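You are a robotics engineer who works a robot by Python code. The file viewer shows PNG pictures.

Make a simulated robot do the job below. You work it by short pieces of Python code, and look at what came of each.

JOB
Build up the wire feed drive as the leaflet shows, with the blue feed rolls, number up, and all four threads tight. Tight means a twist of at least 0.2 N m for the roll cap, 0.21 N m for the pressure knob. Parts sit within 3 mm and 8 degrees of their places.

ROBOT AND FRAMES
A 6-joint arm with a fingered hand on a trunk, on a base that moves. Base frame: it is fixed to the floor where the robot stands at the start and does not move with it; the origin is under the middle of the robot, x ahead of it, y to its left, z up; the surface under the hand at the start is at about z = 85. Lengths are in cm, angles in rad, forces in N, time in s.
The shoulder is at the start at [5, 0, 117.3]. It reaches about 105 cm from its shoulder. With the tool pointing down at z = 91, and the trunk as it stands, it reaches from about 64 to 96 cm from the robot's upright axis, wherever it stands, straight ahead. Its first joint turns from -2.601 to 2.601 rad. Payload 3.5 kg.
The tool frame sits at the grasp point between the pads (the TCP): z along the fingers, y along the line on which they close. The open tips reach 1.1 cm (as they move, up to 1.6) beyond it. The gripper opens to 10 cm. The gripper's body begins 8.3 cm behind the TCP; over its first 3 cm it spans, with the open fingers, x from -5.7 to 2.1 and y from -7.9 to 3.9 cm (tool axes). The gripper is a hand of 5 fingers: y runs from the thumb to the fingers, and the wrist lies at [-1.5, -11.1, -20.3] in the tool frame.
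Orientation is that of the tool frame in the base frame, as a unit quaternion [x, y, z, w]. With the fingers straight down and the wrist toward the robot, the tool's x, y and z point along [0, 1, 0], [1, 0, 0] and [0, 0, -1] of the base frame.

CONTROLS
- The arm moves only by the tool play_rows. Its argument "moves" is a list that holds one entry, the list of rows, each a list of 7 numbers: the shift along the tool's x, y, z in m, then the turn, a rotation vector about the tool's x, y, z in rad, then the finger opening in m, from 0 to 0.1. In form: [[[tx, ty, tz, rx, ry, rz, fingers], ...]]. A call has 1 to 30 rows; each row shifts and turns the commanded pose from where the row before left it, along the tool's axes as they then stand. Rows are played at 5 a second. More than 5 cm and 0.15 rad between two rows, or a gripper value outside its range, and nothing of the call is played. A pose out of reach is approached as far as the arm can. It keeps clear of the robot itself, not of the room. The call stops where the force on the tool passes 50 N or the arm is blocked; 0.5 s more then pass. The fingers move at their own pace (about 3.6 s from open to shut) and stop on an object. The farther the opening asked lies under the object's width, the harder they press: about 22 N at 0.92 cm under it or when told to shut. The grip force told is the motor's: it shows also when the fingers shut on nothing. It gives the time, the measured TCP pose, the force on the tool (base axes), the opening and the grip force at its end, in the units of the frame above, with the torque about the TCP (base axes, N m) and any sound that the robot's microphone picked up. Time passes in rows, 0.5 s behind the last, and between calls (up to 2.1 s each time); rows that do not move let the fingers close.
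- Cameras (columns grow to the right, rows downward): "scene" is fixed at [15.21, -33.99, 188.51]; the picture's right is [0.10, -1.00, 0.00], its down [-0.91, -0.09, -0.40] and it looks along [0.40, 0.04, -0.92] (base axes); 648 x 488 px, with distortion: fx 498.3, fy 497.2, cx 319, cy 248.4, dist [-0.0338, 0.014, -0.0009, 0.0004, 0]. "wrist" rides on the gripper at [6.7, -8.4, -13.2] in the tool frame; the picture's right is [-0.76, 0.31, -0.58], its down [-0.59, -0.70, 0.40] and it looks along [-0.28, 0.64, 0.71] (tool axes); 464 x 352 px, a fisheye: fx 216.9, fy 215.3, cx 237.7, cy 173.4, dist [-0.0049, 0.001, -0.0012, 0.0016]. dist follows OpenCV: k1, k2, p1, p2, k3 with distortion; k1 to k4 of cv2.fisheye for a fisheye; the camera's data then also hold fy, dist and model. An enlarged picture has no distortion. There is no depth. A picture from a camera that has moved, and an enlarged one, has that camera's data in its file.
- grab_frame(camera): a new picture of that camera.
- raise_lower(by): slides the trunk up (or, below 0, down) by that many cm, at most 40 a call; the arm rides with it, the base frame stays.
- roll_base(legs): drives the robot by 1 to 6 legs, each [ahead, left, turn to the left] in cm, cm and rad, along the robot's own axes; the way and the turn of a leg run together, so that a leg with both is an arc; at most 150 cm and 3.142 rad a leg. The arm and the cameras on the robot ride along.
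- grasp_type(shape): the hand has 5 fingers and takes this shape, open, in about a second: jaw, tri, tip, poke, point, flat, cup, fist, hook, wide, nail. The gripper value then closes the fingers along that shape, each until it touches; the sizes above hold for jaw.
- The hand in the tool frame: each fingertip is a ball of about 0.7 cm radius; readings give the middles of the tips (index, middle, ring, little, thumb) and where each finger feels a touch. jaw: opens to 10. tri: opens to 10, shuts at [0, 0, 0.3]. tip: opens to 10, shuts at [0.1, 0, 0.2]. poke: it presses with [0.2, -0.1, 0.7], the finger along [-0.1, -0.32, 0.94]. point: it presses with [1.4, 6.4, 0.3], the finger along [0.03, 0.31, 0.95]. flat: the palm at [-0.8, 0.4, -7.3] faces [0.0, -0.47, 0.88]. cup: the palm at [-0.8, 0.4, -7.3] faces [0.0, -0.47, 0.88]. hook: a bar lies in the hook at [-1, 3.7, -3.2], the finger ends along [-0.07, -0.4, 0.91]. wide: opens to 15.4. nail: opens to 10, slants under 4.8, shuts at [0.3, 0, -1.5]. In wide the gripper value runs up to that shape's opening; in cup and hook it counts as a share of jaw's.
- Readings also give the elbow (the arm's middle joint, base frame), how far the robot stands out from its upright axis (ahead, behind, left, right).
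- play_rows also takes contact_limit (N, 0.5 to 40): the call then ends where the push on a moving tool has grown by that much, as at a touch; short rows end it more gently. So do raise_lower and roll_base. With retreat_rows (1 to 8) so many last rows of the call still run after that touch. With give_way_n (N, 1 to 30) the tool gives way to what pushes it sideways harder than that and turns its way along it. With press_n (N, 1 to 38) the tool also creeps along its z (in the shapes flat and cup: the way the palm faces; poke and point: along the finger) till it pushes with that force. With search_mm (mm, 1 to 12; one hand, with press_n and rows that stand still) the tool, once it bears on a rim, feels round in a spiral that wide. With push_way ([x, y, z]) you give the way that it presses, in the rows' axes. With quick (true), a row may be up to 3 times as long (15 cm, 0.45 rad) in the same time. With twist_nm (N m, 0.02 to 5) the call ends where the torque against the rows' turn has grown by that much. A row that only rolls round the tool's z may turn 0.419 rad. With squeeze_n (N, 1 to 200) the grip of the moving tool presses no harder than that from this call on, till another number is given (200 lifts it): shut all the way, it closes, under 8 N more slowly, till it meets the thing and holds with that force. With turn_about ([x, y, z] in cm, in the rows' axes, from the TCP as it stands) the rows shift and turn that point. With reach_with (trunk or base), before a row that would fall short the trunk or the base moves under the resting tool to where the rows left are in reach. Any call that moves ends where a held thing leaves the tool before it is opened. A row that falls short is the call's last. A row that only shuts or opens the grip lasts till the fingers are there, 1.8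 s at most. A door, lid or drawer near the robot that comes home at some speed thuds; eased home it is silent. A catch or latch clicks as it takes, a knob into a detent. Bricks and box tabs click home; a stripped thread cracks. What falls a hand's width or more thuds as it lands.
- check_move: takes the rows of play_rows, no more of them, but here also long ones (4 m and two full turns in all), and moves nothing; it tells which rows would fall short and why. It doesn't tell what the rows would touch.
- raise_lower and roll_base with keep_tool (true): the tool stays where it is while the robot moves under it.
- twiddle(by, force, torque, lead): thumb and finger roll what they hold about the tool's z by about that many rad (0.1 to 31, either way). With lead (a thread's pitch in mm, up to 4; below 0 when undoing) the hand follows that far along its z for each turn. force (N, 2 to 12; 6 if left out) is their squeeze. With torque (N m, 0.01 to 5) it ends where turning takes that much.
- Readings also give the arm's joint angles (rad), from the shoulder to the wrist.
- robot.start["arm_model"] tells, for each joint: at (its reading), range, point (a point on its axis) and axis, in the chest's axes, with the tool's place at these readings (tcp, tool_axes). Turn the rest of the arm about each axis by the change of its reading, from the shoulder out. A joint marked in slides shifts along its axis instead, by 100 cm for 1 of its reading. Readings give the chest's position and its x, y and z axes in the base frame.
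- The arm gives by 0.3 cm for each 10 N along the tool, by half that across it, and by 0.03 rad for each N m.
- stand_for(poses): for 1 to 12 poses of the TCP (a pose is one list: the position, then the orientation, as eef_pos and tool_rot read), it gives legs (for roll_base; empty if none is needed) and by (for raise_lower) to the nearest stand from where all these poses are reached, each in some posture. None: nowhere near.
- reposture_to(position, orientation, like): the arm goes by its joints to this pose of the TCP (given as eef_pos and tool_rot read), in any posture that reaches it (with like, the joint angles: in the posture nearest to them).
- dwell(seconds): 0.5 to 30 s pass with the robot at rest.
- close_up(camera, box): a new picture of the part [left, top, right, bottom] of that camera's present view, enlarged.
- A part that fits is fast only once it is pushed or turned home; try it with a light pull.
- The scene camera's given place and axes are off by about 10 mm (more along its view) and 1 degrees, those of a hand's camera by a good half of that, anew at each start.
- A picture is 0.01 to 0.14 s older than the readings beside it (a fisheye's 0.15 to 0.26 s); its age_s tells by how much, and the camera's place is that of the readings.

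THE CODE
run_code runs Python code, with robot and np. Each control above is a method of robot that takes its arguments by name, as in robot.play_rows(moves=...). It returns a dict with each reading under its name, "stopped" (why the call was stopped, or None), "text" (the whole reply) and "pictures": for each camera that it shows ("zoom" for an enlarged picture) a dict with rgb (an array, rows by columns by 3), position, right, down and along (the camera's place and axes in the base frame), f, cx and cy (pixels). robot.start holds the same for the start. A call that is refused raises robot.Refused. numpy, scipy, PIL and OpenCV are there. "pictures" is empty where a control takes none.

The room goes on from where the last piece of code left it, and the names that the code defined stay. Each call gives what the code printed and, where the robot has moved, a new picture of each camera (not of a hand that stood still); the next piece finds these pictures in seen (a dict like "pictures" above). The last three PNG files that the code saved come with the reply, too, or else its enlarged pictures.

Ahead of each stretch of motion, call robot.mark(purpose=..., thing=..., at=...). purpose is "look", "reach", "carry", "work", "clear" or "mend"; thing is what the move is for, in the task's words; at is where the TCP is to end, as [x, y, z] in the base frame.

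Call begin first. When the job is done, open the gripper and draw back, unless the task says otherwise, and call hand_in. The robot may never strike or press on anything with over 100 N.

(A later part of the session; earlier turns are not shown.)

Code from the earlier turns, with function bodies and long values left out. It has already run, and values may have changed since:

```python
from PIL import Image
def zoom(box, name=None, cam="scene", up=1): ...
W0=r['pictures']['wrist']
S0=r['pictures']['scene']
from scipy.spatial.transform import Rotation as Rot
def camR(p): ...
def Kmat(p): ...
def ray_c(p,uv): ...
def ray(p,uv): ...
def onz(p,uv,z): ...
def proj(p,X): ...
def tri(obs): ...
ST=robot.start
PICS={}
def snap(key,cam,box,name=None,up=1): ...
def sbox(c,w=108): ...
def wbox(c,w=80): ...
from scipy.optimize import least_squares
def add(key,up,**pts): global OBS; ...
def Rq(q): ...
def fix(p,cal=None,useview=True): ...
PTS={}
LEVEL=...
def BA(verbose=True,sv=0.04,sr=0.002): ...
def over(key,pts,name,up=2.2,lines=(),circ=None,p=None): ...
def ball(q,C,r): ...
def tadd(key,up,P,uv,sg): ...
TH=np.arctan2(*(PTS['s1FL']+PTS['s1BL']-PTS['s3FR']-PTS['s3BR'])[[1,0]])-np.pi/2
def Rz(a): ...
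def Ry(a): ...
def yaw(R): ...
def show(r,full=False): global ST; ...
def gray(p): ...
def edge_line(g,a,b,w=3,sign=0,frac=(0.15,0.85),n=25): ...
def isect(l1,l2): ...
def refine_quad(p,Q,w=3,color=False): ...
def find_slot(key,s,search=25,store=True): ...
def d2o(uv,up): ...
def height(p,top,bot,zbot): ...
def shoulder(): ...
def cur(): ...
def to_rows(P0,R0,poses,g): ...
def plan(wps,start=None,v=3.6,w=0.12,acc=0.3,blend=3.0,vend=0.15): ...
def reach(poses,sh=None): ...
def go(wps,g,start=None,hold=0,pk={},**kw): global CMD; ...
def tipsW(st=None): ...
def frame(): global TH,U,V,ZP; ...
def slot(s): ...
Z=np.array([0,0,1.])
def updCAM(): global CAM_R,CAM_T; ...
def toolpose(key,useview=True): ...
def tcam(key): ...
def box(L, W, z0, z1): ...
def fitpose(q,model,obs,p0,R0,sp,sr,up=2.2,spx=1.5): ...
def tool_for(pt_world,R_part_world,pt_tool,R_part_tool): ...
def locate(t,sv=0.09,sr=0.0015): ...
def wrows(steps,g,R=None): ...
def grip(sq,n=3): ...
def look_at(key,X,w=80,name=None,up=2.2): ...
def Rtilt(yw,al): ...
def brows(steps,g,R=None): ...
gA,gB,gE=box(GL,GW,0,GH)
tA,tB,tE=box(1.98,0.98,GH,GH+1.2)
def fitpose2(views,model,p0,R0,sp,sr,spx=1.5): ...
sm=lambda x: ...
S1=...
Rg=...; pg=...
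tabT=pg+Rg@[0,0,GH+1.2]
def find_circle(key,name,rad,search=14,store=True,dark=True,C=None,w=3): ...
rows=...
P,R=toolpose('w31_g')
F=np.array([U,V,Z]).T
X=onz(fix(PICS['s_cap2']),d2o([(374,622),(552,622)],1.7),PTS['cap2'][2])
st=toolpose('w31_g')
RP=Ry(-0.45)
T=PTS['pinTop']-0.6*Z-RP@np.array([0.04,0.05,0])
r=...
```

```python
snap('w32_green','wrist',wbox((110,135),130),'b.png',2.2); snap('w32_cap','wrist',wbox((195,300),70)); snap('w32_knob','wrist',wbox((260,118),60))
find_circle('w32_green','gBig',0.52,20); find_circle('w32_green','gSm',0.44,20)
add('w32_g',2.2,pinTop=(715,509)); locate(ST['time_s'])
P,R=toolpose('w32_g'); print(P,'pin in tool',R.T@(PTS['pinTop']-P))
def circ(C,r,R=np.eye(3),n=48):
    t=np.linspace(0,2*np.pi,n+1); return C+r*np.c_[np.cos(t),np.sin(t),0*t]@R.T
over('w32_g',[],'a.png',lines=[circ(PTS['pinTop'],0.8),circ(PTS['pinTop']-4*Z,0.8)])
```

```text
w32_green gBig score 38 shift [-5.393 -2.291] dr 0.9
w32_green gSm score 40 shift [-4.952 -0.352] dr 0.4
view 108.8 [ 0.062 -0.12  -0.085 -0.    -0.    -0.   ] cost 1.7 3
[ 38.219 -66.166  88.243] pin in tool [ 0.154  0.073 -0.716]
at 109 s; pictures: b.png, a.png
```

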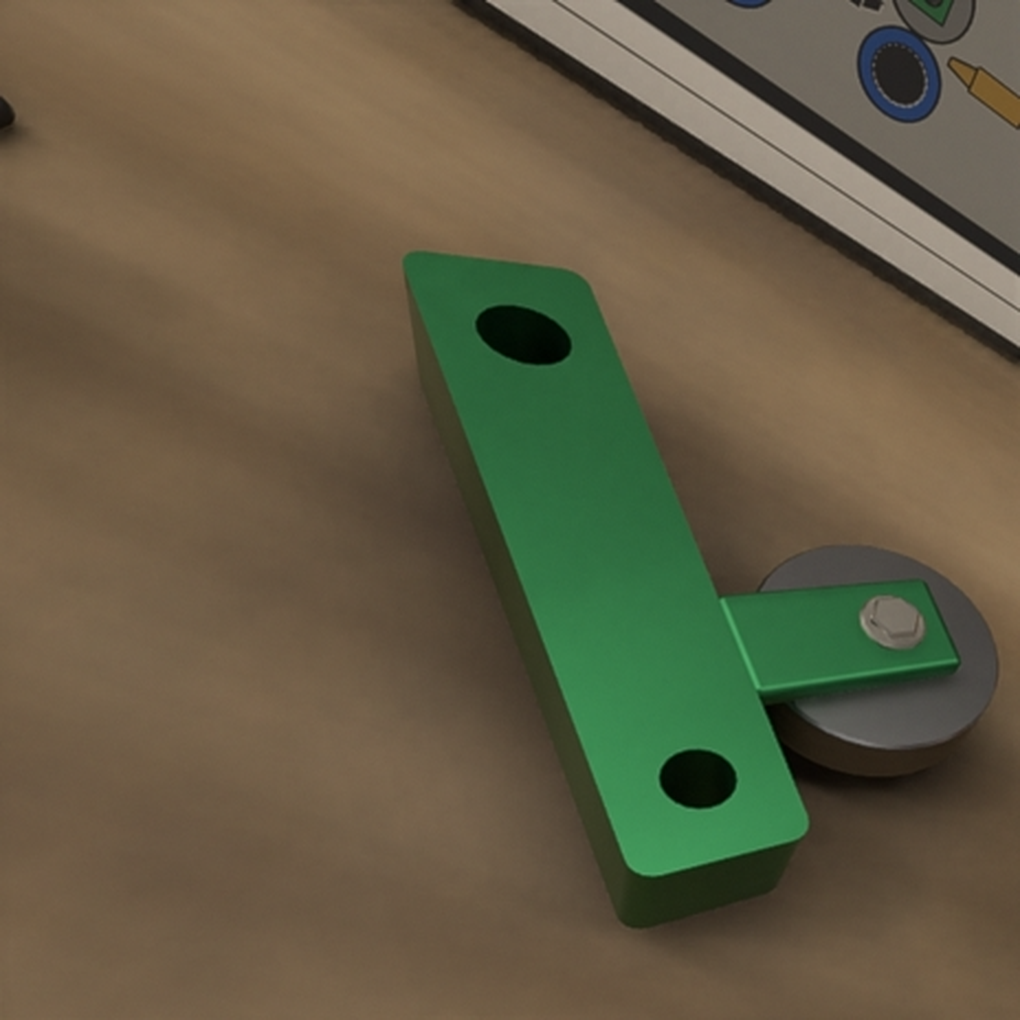

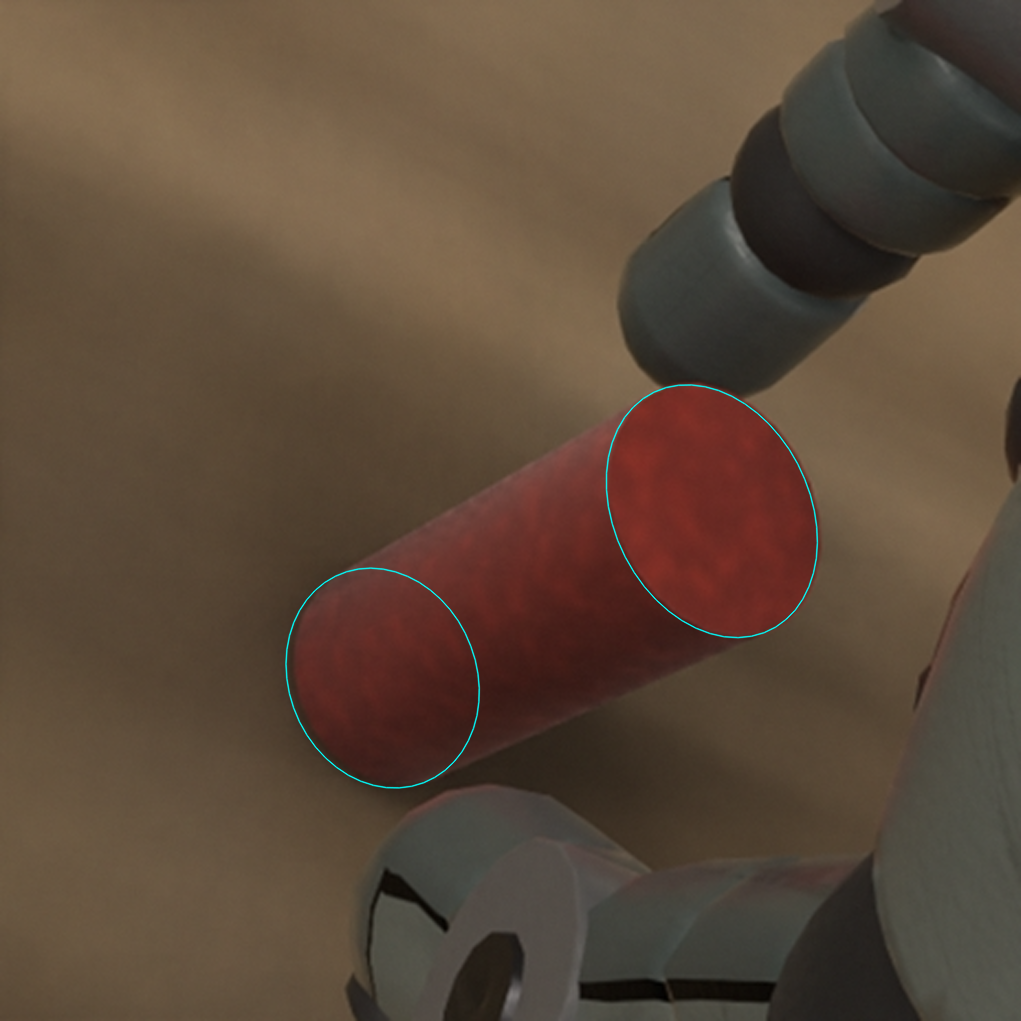

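```python
st=toolpose('w32_g')
r=grip(6)
snap('w33_g','wrist',wbox((228,203),80),'b.png',2.2)
if r.get('touch') and r['grip_force']>3:
    H=PTS['hole']; P,R=st
    robot.mark(purpose="carry",thing="red pin",at=[H[0],H[1],93.3])
    r=go([(np.r_[P[:2],98.5],R),(np.r_[(H-22*V)[:2],99.2],Ry(-0.33)),(np.r_[(H-0.5*V)[:2],99.0],Ry(TH)),(np.r_[(H-0.1*V-0.1*U)[:2],95.5],Ry(TH))],0.0,start=st,pk=dict(blend=[7,5,2],acc=0.15,v=3.4,vend=0.1),hold=2)
    snap('w34_g','wrist',wbox((228,203),80),'a.png',2.2)
```

```text
time_s: 111.3
eef_pos: [38.25, -66.16, 88.29]
tool_rot: [0.846, 0.533, 0.003, -0.001]
wrist_force: [0.5, 0.3, 0.2]
mean force: [0.14, -0.02, -0.01]
wrist_torque: [-0.01, 0.02, 0.03]
grip_width: 1.86
grip_force: 5.9
fingertips: [[0.0, 1.68, 0.29], [-0.88, -1.57, -4.25], [-2.34, -1.85, -4.96], [-3.1, -1.76, -6.0], [0.12, -0.98, 0.19]]
touch: [[0.0, 1.2, 0.27], -, -, -, [-0.04, -0.49, 0.28]]
joint angles: [0.97, 1.456, 0.0, 0.267, 0.394, -0.915, -0.675]
joints allow a turn about the tool's z of: [1.745, -0.698]
robot x, y, heading: [-19.58, -1.69, 0.005]
chest position: [-19.54, -1.49, 117.27]
n=27 wrist dist 52.9..74.8 (48..81) bend 0.90..1.04
time_s: 117.5
eef_pos: [47.33, -18.78, 95.26]
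tool_rot: [0.795, 0.607, -0.006, 0.001]
wrist_force: [0.5, -0.2, 0.0]
mean force: [0.01, 0.2, -0.23]
wrist_torque: [0.04, -0.02, 0.0]
grip_width: 1.84
grip_force: 6.0
fingertips: [[0.0, 1.68, 0.29], [-0.83, -1.61, -4.9], [-2.26, -1.89, -5.53], [-3.2, -1.72, -6.25], [0.12, -0.98, 0.19]]
touch: [[0.03, 1.23, 0.35], -, -, -, [-0.01, -0.34, 0.31]]
joint angles: [0.304, 1.539, 0.0, 0.054, 0.017, -0.897, -0.044]
joints allow a turn about the tool's z of: [2.269, -2.269]
robot x, y, heading: [-19.58, -1.69, 0.005]
chest position: [-19.56, -1.36, 117.23]
err [ 0.261  0.085 -0.24 ] [-0.009  0.008 -0.007]
at 118 s; pictures: scene, wrist, b.png, a.png
```

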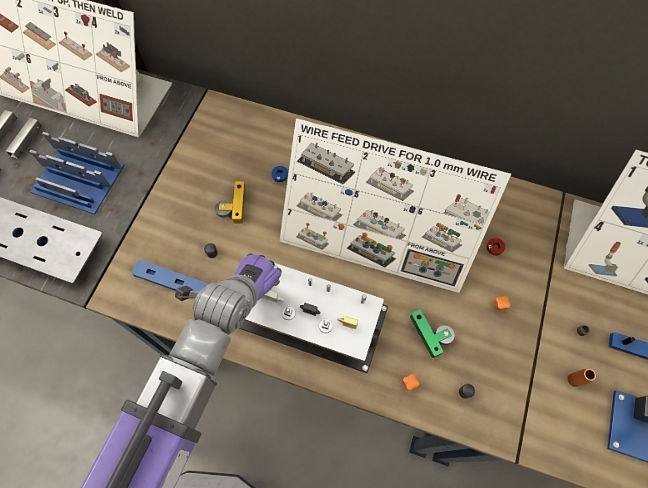

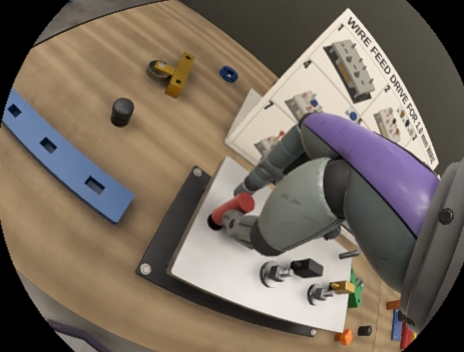

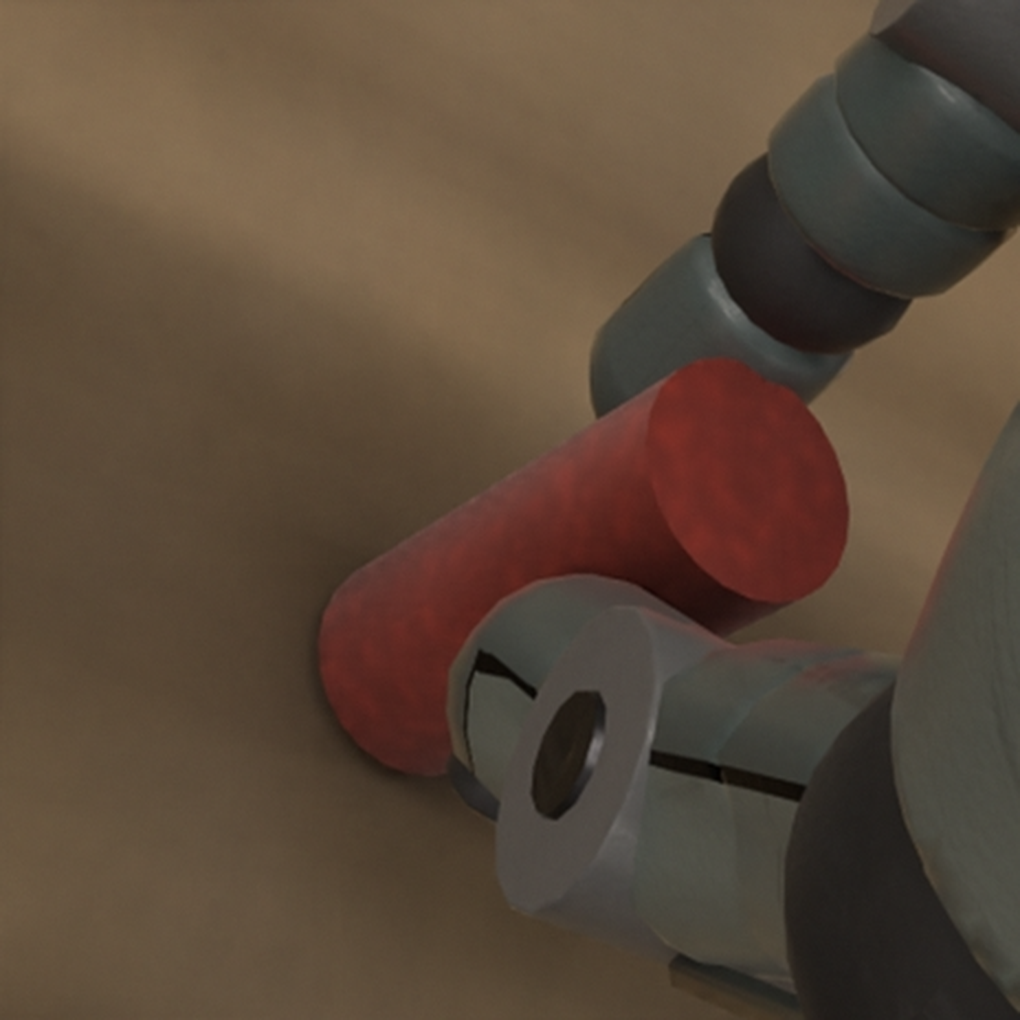

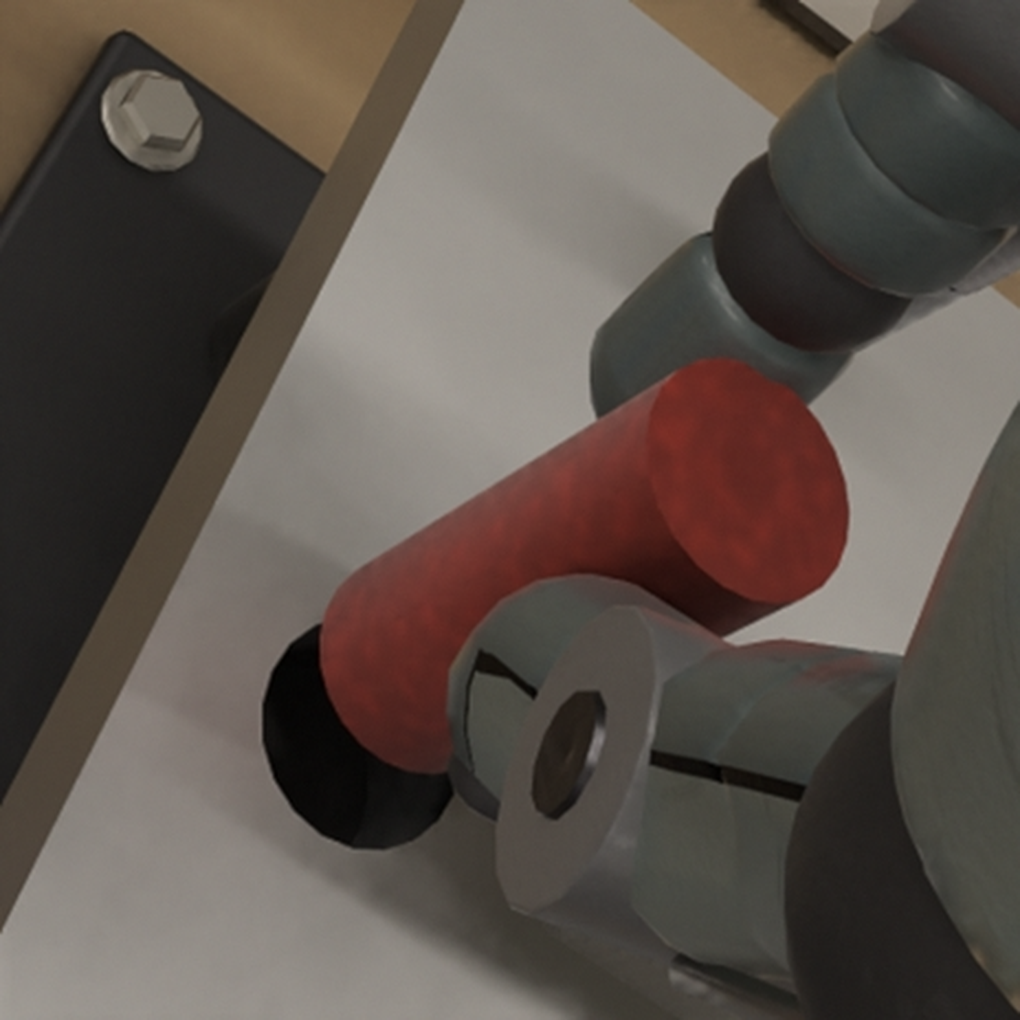

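```python
def circ_from(q,uv,z,r=None,up=2.2):
    X=onz(q,d2o(uv,up),z)[:,:2]
    A=np.c_[2*X,np.ones(len(X))]; s=np.linalg.lstsq(A,(X**2).sum(1),rcond=None)[0]; rf=np.sqrt(s[2]+s[:2]@s[:2])
    c=s[:2]
    if r is not None: c=least_squares(lambda c:np.linalg.norm(X-c,axis=1)-r,c).x
    print('free radius %.3f'%rf,'res',(np.linalg.norm(X-c,axis=1)-(r or rf)).round(3))
    return np.r_[c,z]
q=fix(PICS['w34_g'])
c=circ_from(q,[(320,624),(290,648),(265,695),(262,725),(272,775),(300,818),(332,842),(365,850),(400,846),(432,825),(450,795)],ZP)
add('w34_g',1,hole=proj(q,c))
look_at('w34_r',slot('r3'),60); find_slot('w34_r','r3'); locate(ST['time_s'])
qt=tcam('w34_g')
ct=circ_from(qt,[(646,430),(720,358),(800,398),(849,510),(770,602),(690,555)],-0.72,0.8)
cb=circ_from(qt,[(321,630),(321,670),(340,720),(380,760),(420,773)],-0.72+3.95,0.8)
print(ct,cb)
P,R=toolpose('w34_g'); print('tool',P,'pin-hole',(P+R@cb-PTS['hole'])@F,'axis',R@(cb-ct)/3.95@F)
```

```text
free radius 0.839 res [ 0.013 -0.008 -0.003 -0.004 -0.001 -0.001  0.006 -0.     0.004  0.003 -0.011]
w34_r r3 [54.7 -1.   6. ] [[-0.2, 6.1], [-0.0, 5.9], [-0.8, 6.2], [-0.7, 6.4]]
view 117.5 [ 0.103  0.041 -0.002  0.    -0.    -0.   ] cost 0.9 5
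free radius 0.784 res [ 0.001 -0.014 -0.031 -0.006 -0.011 -0.036]
free radius 0.799 res [-0.     0.    -0.001  0.001 -0.001]
[-0.008  0.421 -0.72 ] [-0.039  0.271  3.23 ]
tool [ 47.394 -18.726  95.265] pin-hole [0.433 0.046 0.519] axis [-0.043 -0.017 -1.   ]
at 118 s; pictures: 217_zoom.png
```

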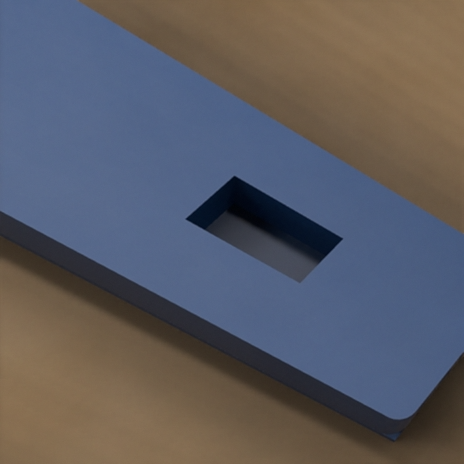

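```python
ax=(cb-ct)/np.linalg.norm(cb-ct); Rp=Rot.from_rotvec(np.cross([0,0,1],ax)*0.85).as_matrix()
tgt=tool_for(PTS['hole']+0.2*Z+0.08*U,Ry(TH),cb,Rp)
r=go([tgt],0.0,start=toolpose('w34_g'),pk=dict(v=0.5,w=0.04),hold=2)
def chk_pin(k):
    snap(k+'_g','wrist',wbox((228,203),80))
    look_at(k+'_r',slot('r3'),60); find_slot(k+'_r','r3'); look_at(k+'_s',PTS['shL'],60); find_circle(k+'_s','shL',0.3,15,dark=False,w=2); locate(ST['time_s'])
    P,R=toolpose(k+'_g'); print('tool',P,'pin-hole',(P+R@cb-PTS['hole'])@F)
    over(k+'_g',[],'a.png',lines=[circ(PTS['hole'],0.84),P+circ(ct,0.8,Rp)@R.T])
chk_pin('w35')
```

```text
n=6 wrist dist 52.2..53.1 (48..81) bend 0.85..0.89
time_s: 118.8
eef_pos: [46.84, -18.78, 94.88]
tool_rot: [0.792, 0.61, 0.014, 0.013]
wrist_force: [0.4, -0.1, -0.3]
mean force: [0.09, 0.34, -0.03]
wrist_torque: [-0.01, 0.01, 0.0]
grip_width: 1.84
grip_force: 6.4
fingertips: [[0.0, 1.68, 0.29], [-0.83, -1.61, -4.9], [-2.26, -1.89, -5.53], [-3.2, -1.72, -6.25], [0.12, -0.98, 0.19]]
touch: [[-0.03, 1.21, 0.37], -, -, -, [0.01, -0.45, 0.31]]
joint angles: [0.314, 1.524, 0.0, 0.04, 0.052, -0.841, -0.072]
joints allow a turn about the tool's z of: [2.269, -2.269]
robot x, y, heading: [-19.58, -1.69, 0.005]
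chest position: [-19.57, -1.36, 117.23]
err [-0.071 -0.079 -0.054] [-0.002 -0.005  0.001]
w35_r r3 [55.4 -1.   4. ] [[-0.4, 4.2], [-0.2, 4.3], [-1.2, 4.4], [-0.9, 4.4]]
w35_s shL score 39 shift [1.741 7.354] dr 0.1
view 118.8 [ 0.089  0.026 -0.001 -0.     0.     0.   ] cost 0.7 5
tool [ 46.843 -18.802  94.942] pin-hole [ 0.062 -0.117  0.21 ]
at 119 s; pictures: scene, wrist, a.png
```

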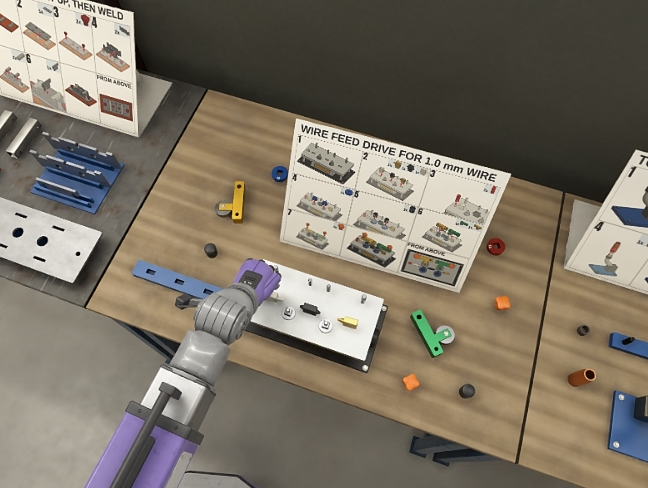

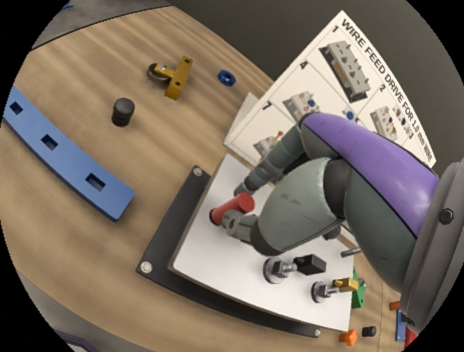

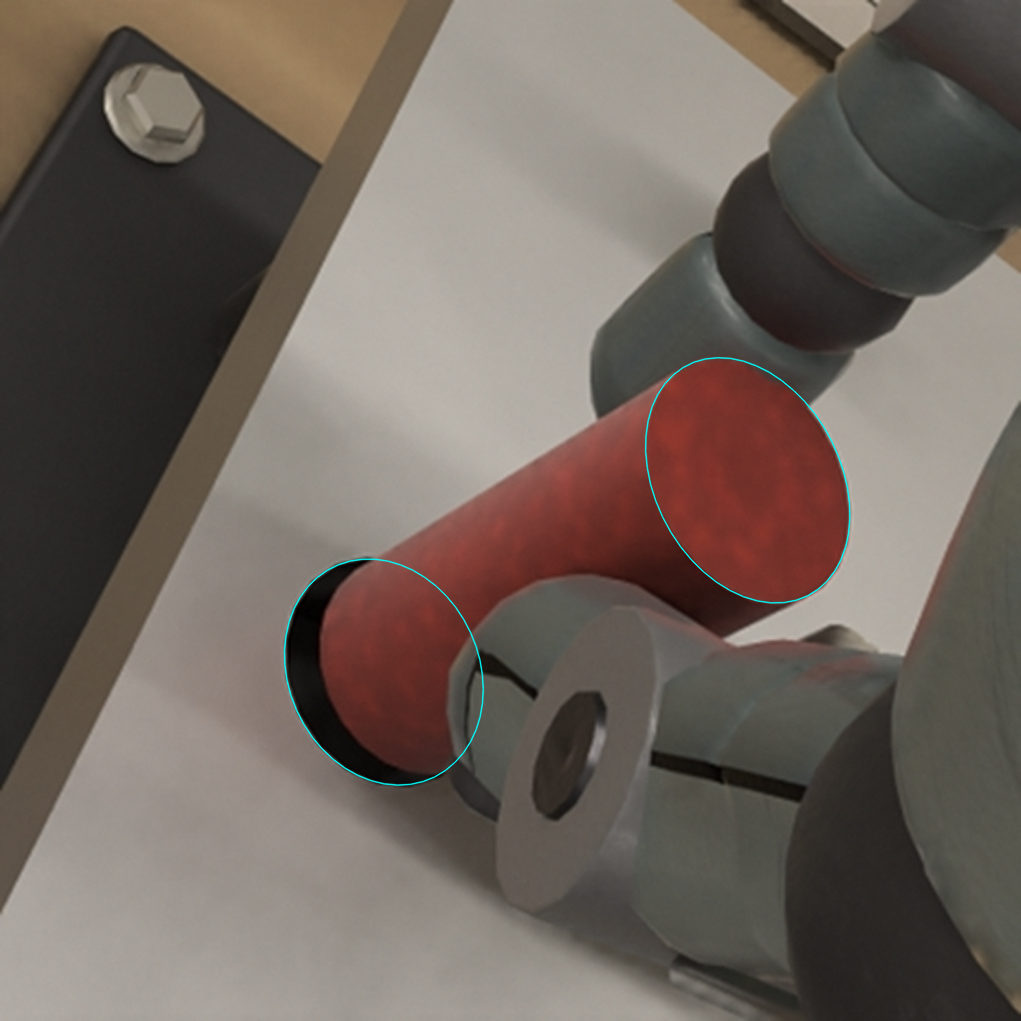

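```python
robot.mark(purpose="work",thing="red pin",at=[H[0],H[1],93.3])
rows=wrows([(-0.04,0.11,0),(0,0,0),(0,0,-0.1),(0,0,-0.1),(0,0,-0.12),(0,0,-0.15)]+[(0,0,-0.2)]*6+[(0,0,-0.12)]*3+[(0,0,0)]*2,0)
r=show(robot.play_rows(moves=[rows],contact_limit=3))
chk_pin('w36')
```

```text
time_s: 122.3
eef_pos: [46.85, -18.63, 93.24]
tool_rot: [0.793, 0.609, 0.015, 0.014]
wrist_force: [-0.9, -0.8, 0.2]
wrist_torque: [0.01, -0.02, 0.01]
grip_width: 1.89
grip_force: 5.9
fingertips: [[0.0, 1.68, 0.29], [-0.83, -1.61, -4.9], [-2.26, -1.89, -5.53], [-3.2, -1.72, -6.25], [0.12, -0.98, 0.19]]
touch: [[-0.05, 1.16, 0.25], -, -, -, [0.08, -0.32, 0.32]]
joint angles: [0.311, 1.492, 0.0, 0.042, 0.049, -0.808, -0.068]
joints allow a turn about the tool's z of: [2.443, -2.443]
robot x, y, heading: [-19.58, -1.69, 0.005]
chest position: [-19.58, -1.36, 117.23]
stopped in row 15: the force on the tool changed by as much as was asked; the commanded pose now lies on the row's line, as far along as the tool got
w36_r r3 [58.8 -4.  -2. ] [[-3.4, -1.9], [-3.3, -1.6], [-4.2, -1.7], [-4.2, -1.9]]
w36_s shL score 38 shift [-3.151 -2.208] dr -0.0
view 122.3 [-0.016 -0.058  0.007 -0.    -0.    -0.   ] cost 0.4 5
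tool [ 46.91  -18.614  93.281] pin-hole [ 0.075  0.087 -1.451]
at 122 s; pictures: scene, wrist, a.png
```

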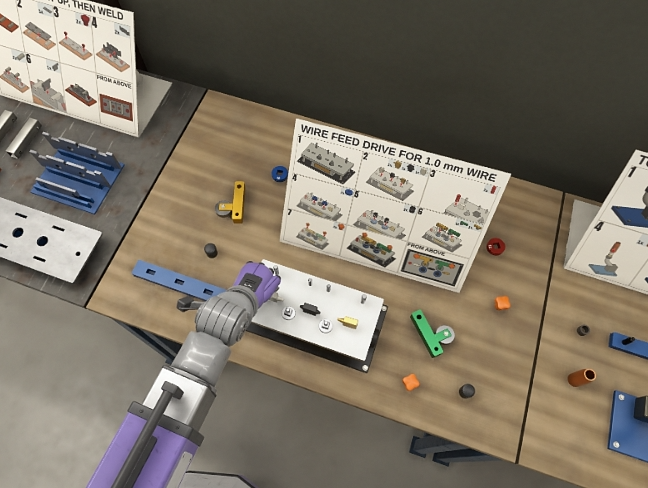

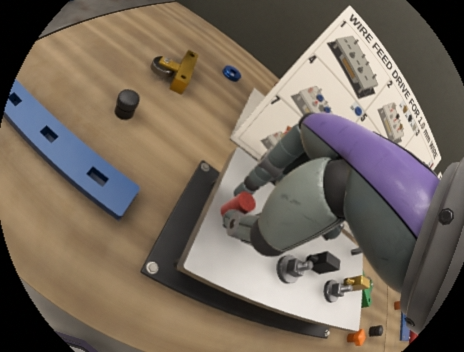

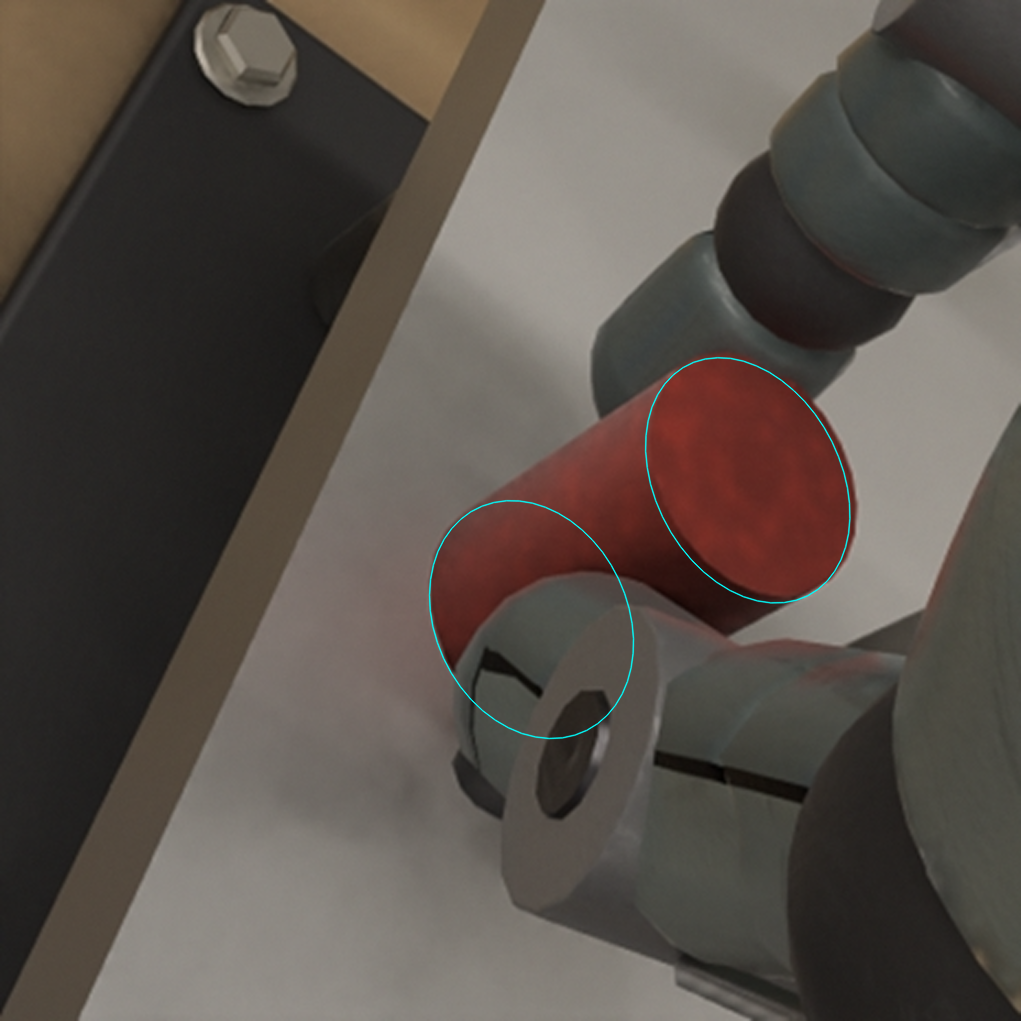

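```python
q=fix(PICS['w31_g'])
for d in (1.2,1.4,1.6,1.8): print(d,np.linalg.norm(onz(q,d2o([(5,335),(60,352),(100,390),(122,440)],2.2),ZP-d)[:,:2]-PTS['hole'][:2],axis=1))
snap('w36_far','wrist',wbox((235,85),60),'b.png',2.2)
Image.fromarray(PICS['s_blue']['rgb']).resize((1102,830),Image.LANCZOS).save('a.png')
snap('s_sh','scene',sbox((307,318),64),'c.png',1.7)
qs=fix(dict(S0,cam='scene')); qw=fix(dict(W0,cam='wrist',t=0.0,eef=np.array(robot.start['eef_pos'])))
print('leaflet foot',onz(qs,[(281,241),(459,291)],85.3)@F)
X=tri([(qs,(511,173)),(qw,(1097/3,165/3))])[0]; print('top right',X@F,'top left',onz(qs,(297,119),X[2])@F)
print('foot back corner',onz(fix(PICS['w5_far']),d2o((256,645),2.2),85.3)@F)
print('red2',onz(fix(PICS['w5_far']),d2o((510,560),2.2),86.2)@F, onz(fix(PICS['w3_far']),d2o((697,625),2.2),86.2)@F)
print('table back',onz(qs,[(208,90),(563,192)],85)@F,'front',onz(qs,[(87,307),(517,463)],85)@F)
```

```text
1.2 [0.702 0.683 0.692 0.738]
1.4 [0.785 0.81  0.826 0.848]
1.6 [0.88  0.939 0.961 0.964]
1.8 [0.984 1.069 1.096 1.084]
leaflet foot [[ 65.707  -5.05   85.3  ]
 [ 67.489 -46.611  85.3  ]]
top right [ 82.223 -46.147 111.544] top left [ 80.396  -4.433 111.544]
foot back corner [84.537 -4.032 85.3  ]
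red2 [94.683 -9.935 86.2  ] [94.653 -9.875 86.2  ]
table back [[100.911  29.577  85.   ]
 [101.205 -65.129  85.   ]] front [[ 36.693  29.368  85.   ]
 [ 36.6   -65.51   85.   ]]
at 122 s; pictures: b.png, a.png, c.png
```

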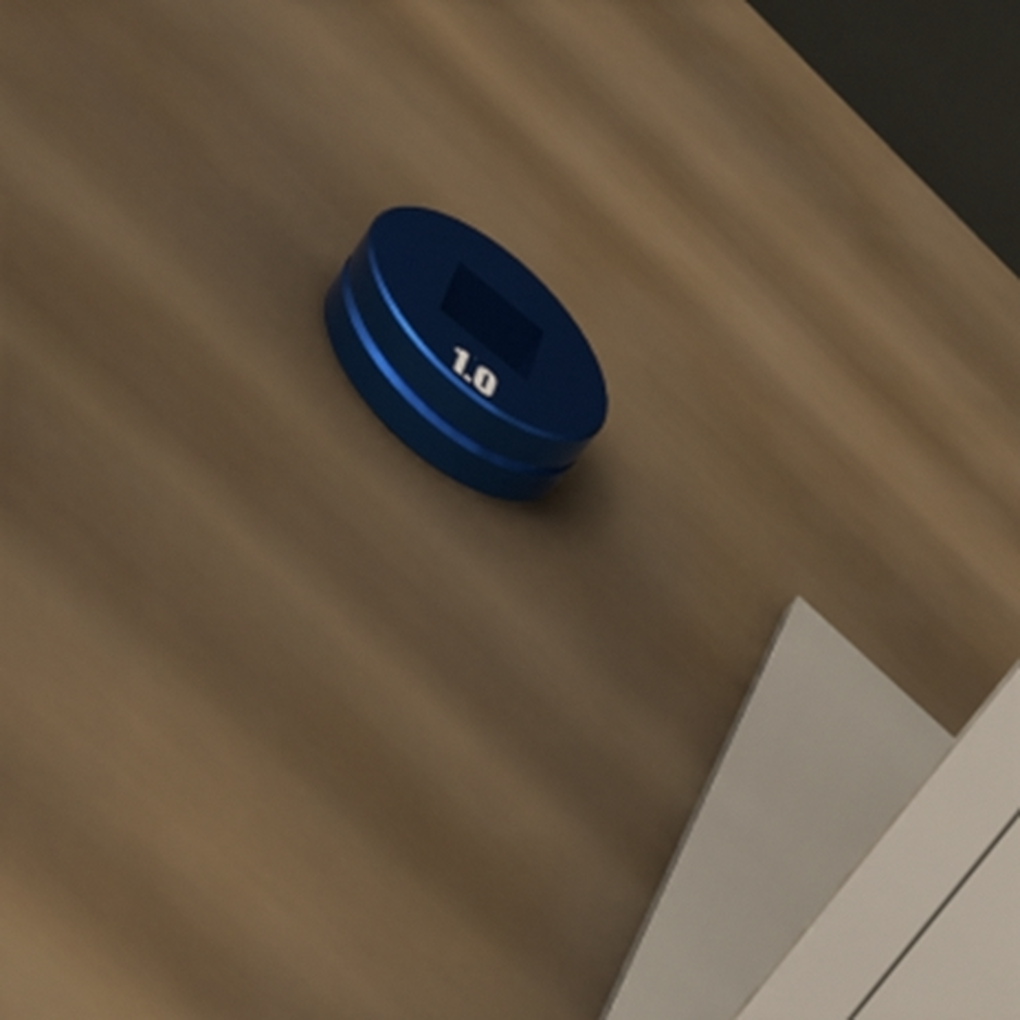

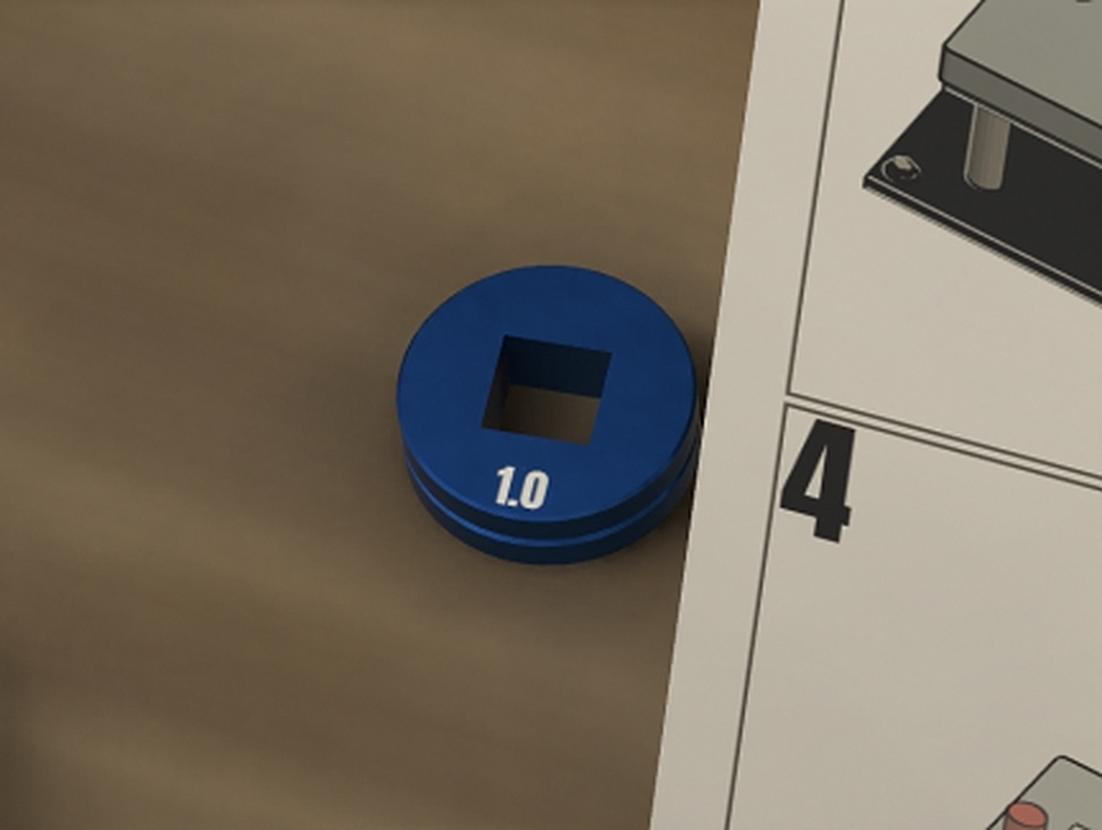

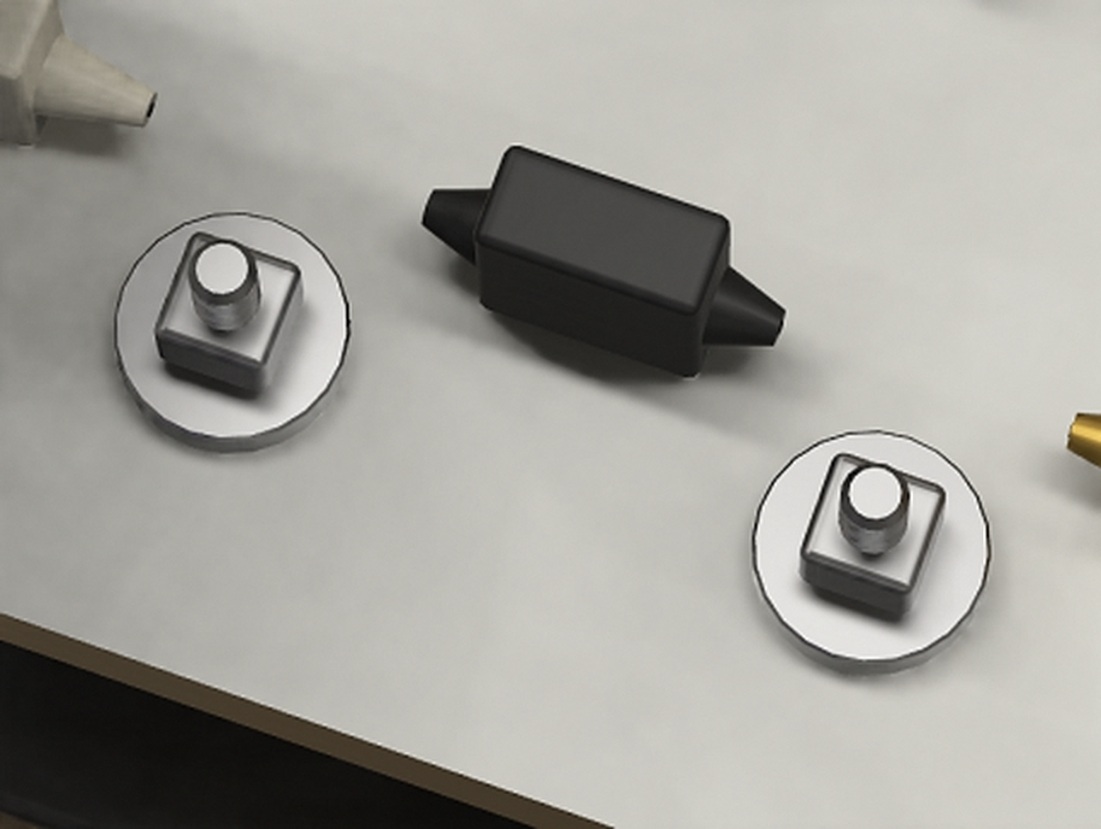

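```python
Q=refine_quad(PICS['s_blue'],d2o([(504,335),(612,353),(592,445),(481,427)],1.7),w=2,color=True); print((Q+.5)*1.7-.5)
add('s_blue',1,**dict(zip(['b1BL','b1BR','b1FR','b1FL'],Q)))
add('w36_far',2.2,b1BL=(460,262),b1BR=(543,331),b1FR=(526,375),b1FL=(440,305))
LEVEL.append(['b1BL','b1BR','b1FR','b1FL'])
BA(sv=0.09,verbose=False); frame(); updCAM(); F=np.array([U,V,Z]).T
def sqang(X):
    e=np.roll(X,-1,0)-X; a=np.arctan2(e[:,1],e[:,0]); return np.angle(np.exp(4j*a).sum())/4,np.linalg.norm(e,axis=1)
X=np.array([PTS['b1'+c] for c in('BL','BR','FR','FL')]); print(X.mean(0),X.mean(0)@F,sqang(X))
q=fix(PICS['s_blue']); X=onz(q,Q,86.25); print(X.mean(0),sqang(X))
print(circ_from(q,[(398,390),(550,265),(696,390),(545,521),(440,305),(655,480)],86.25,up=1.7),circ_from(q,[(420,500),(480,551),(550,565),(620,550),(680,497)],85.0,up=1.7))
q=fix(PICS['s_sh'])
for n,Qs in (('shL',[(192,230),(305,265),(268,370),(153,335)]),('shR',[(834,452),(949,486),(914,593),(798,558)])):
    for z in (ZP+1.5,ZP+1.7):
        X=onz(q,d2o(Qs,1.7),z); print(n,z,X.mean(0)-PTS[n],np.degrees(sqang(X)[0]),sqang(X)[1])
q=fix(PICS['w5_pl'])
print('flange',[tri([(q,d2o((448,566),2.2)),(fix(PICS['s_sh']),d2o((232,325),1.7))])[0]-PTS['shL']+2.89*Z])
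print('sq top FL',tri([(q,d2o((474,589),2.2)),(fix(PICS['s_sh']),d2o((153,335),1.7))])[0]-PTS['shL']+2.89*Z)
```

```text
[[503.773 334.367]
 [611.48  352.118]
 [588.448 444.9  ]
 [479.853 426.97 ]]
TH -14.891451858904519 ZP 91.51658720516683
CAM_T [  6.72   -8.493 -13.23 ] [0.087 0.085 0.093] 37
[ 80.028 -19.525  86.19 ] [82.358  1.697 86.19 ] (np.float64(-0.11022985731646123), array([1.45 , 1.448, 1.457, 1.451]))
[ 79.99  -19.534  86.25 ] (np.float64(-0.10565685983244835), array([1.467, 1.468, 1.472, 1.469]))
free radius 1.990 res [-0.012  0.003 -0.012  0.002  0.009  0.009]
free radius 1.972 res [ 0.003 -0.004 -0.006  0.011 -0.005]
[ 79.95  -19.552  86.25 ] [ 80.011 -19.523  85.   ]
shL 93.01658720516683 [ 0.032 -0.028 -1.378] -13.212247435845569 [1.4   1.332 1.415 1.342]
shL 93.21658720516683 [-0.027 -0.044 -1.178] -13.212247435845438 [1.397 1.33  1.412 1.339]
shR 93.01658720516683 [ 0.032 -0.023 -1.378] -13.148893764760514 [1.391 1.333 1.399 1.327]
shR 93.21658720516683 [-0.022 -0.023 -1.178] -13.148893764760478 [1.388 1.33  1.396 1.325]
flange [array([-0.008, -0.018,  0.615])]
sq top FL [-0.416  0.804  1.585]
at 122 s; pictures: none, as the robot has not moved
```

```python
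B1=np.array([80.0,-19.535,86.2]); a1=-0.107
RB=Ry(a1-np.pi/2); sh=F@np.array([0.5,15,117.25])
print(reach([(B1,RB)],sh),reach([(PTS['shL'],Ry(TH-np.pi/2))],sh),reach([(PTS['shR'],Ry(TH-np.pi/2))],sh))
d=sh-shoulder(); print(d)
st=toolpose('w36_g')
robot.mark(purpose="clear",thing="red pin",at=list(st[0]+4.5*Z))
r=robot.play_rows(moves=[[[0,0,0,0,0,0,0.034]]]); print(r['grip_width'],r['time_s'],r['stopped'])
r=go([(np.r_[st[0][:2],98.0],Ry(TH))],lambda n:np.linspace(3.4,5.6,n),start=st,pk=dict(v=2.0,acc=0.3))
robot.mark(purpose="reach",thing="first blue feed roll",at=list(B1))
r=show(robot.roll_base(legs=[[float(d[0]),float(d[1]),0]]))
```

```text
n=1 wrist dist 79.4..79.4 (48..81) bend 1.35..1.35 n=1 wrist dist 49.8..49.8 (48..81) bend 1.31..1.31 n=1 wrist dist 53.1..53.1 (48..81) bend 1.24..1.24
[18.878 15.714  0.023]
3.86 124.1 None
n=6 wrist dist 52.2..52.8 (48..81) bend 0.83..0.95
time_s: 125.6
eef_pos: [46.99, -18.59, 98.11]
tool_rot: [0.792, 0.61, 0.002, -0.004]
wrist_force: [-0.3, 0.2, 0.8]
wrist_torque: [0.01, 0.01, 0.01]
grip_width: 5.2
grip_force: 0.0
fingertips: [[0.04, 3.42, 0.39], [-0.9, -1.13, -3.23], [-2.37, -1.74, -4.09], [-3.34, -1.61, -4.85], [-0.01, -3.51, 0.36]]
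joint angles: [0.311, 1.59, 0.0, 0.049, 0.042, -0.949, -0.059]
joints allow a turn about the tool's z of: [2.094, -2.094]
robot x, y, heading: [-19.58, -1.69, 0.005]
chest position: [-19.57, -1.36, 117.23]
err [0.088 0.034 0.11 ] [0.009 0.002 0.002]
time_s: 127.7
eef_pos: [65.91, -3.26, 98.01]
tool_rot: [0.794, 0.608, 0.0, -0.003]
wrist_force: [0.4, 0.4, 0.1]
wrist_torque: [0.0, 0.01, -0.01]
grip_width: 5.25
grip_force: 0.0
fingertips: [[0.05, 3.49, 0.44], [-0.9, -1.13, -3.23], [-2.37, -1.74, -4.09], [-3.34, -1.61, -4.85], [-0.01, -3.51, 0.36]]
joint angles: [0.311, 1.592, 0.0, 0.049, 0.042, -0.949, -0.059]
robot x, y, heading: [-0.63, 14.45, -0.008]
chest position: [-0.58, 14.36, 117.34]
at 128 s; pictures: scene, wrist
```

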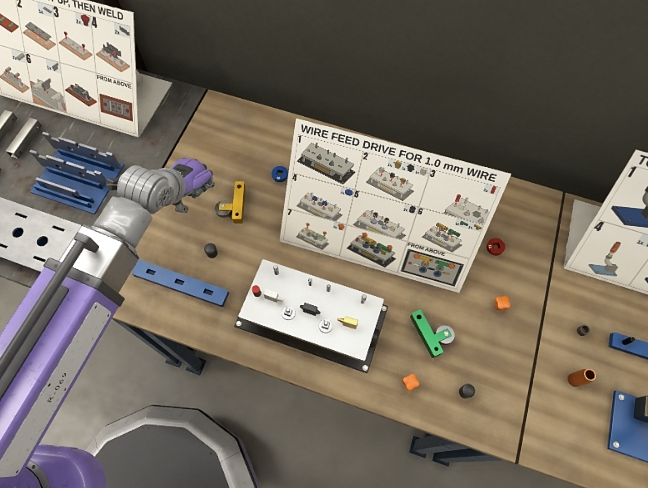

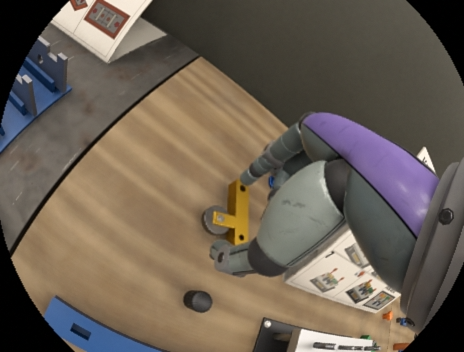

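```python
snap('w37_yel','wrist',wbox((228,212),90)); snap('w37_cap','wrist',wbox((198,300),60))
T=np.r_[B1[:2],87.8]
st=cur(); wps=[(F@np.array([81,6,92.5]),Ry(a1-np.pi/2+0.1)),(T+1.5*Z,RB),(T,RB)]
ps=plan(wps,st,blend=[4,1.2],acc=0.2); txt=robot.check_move(moves=[to_rows(*st,ps,5.6)])['text']; print(txt,reach(ps))
if txt.startswith('every'):
    r=go(wps,5.6,start=st,pk=dict(blend=[4,1.2],acc=0.2),hold=2)
    snap('w38_g','wrist',wbox((225,208),100),'a.png',2.2)
    Image.fromarray(r['pictures']['wrist']['rgb']).resize((464*3,352*3),Image.LANCZOS).save('b.png') if r['pictures'] else None
```

```text
every row is in reach
fingertips at the last pose, as now bent (base frame): [[79.6, -23.0, 87.4], [79.2, -18.3, 91.0], [77.8, -17.5, 91.9], [76.9, -17.5, 92.7], [80.4, -16.0, 87.5]] n=18 wrist dist 53.3..79.1 (48..81) bend 0.94..1.38
n=20 wrist dist 53.3..79.1 (48..81) bend 0.94..1.38
time_s: 131.7
eef_pos: [79.94, -19.49, 87.89]
tool_rot: [0.998, -0.055, -0.002, -0.002]
wrist_force: [0.4, -0.1, 0.2]
mean force: [0.16, 0.32, 0.0]
wrist_torque: [0.03, 0.0, -0.01]
grip_width: 5.25
grip_force: 0.0
fingertips: [[0.05, 3.49, 0.44], [-0.9, -1.13, -3.23], [-2.37, -1.74, -4.09], [-3.34, -1.61, -4.85], [0.01, -3.55, 0.37]]
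joint angles: [0.29, 1.457, 0.0, 0.311, -0.646, -1.372, 1.491]
joints allow a turn about the tool's z of: [0.175, -2.443]
robot x, y, heading: [-0.65, 14.43, -0.008]
chest position: [-0.55, 14.31, 117.34]
err [-0.06   0.045  0.09 ] [ 0.004  0.004 -0.003]
at 132 s; pictures: scene, wrist, a.png
```

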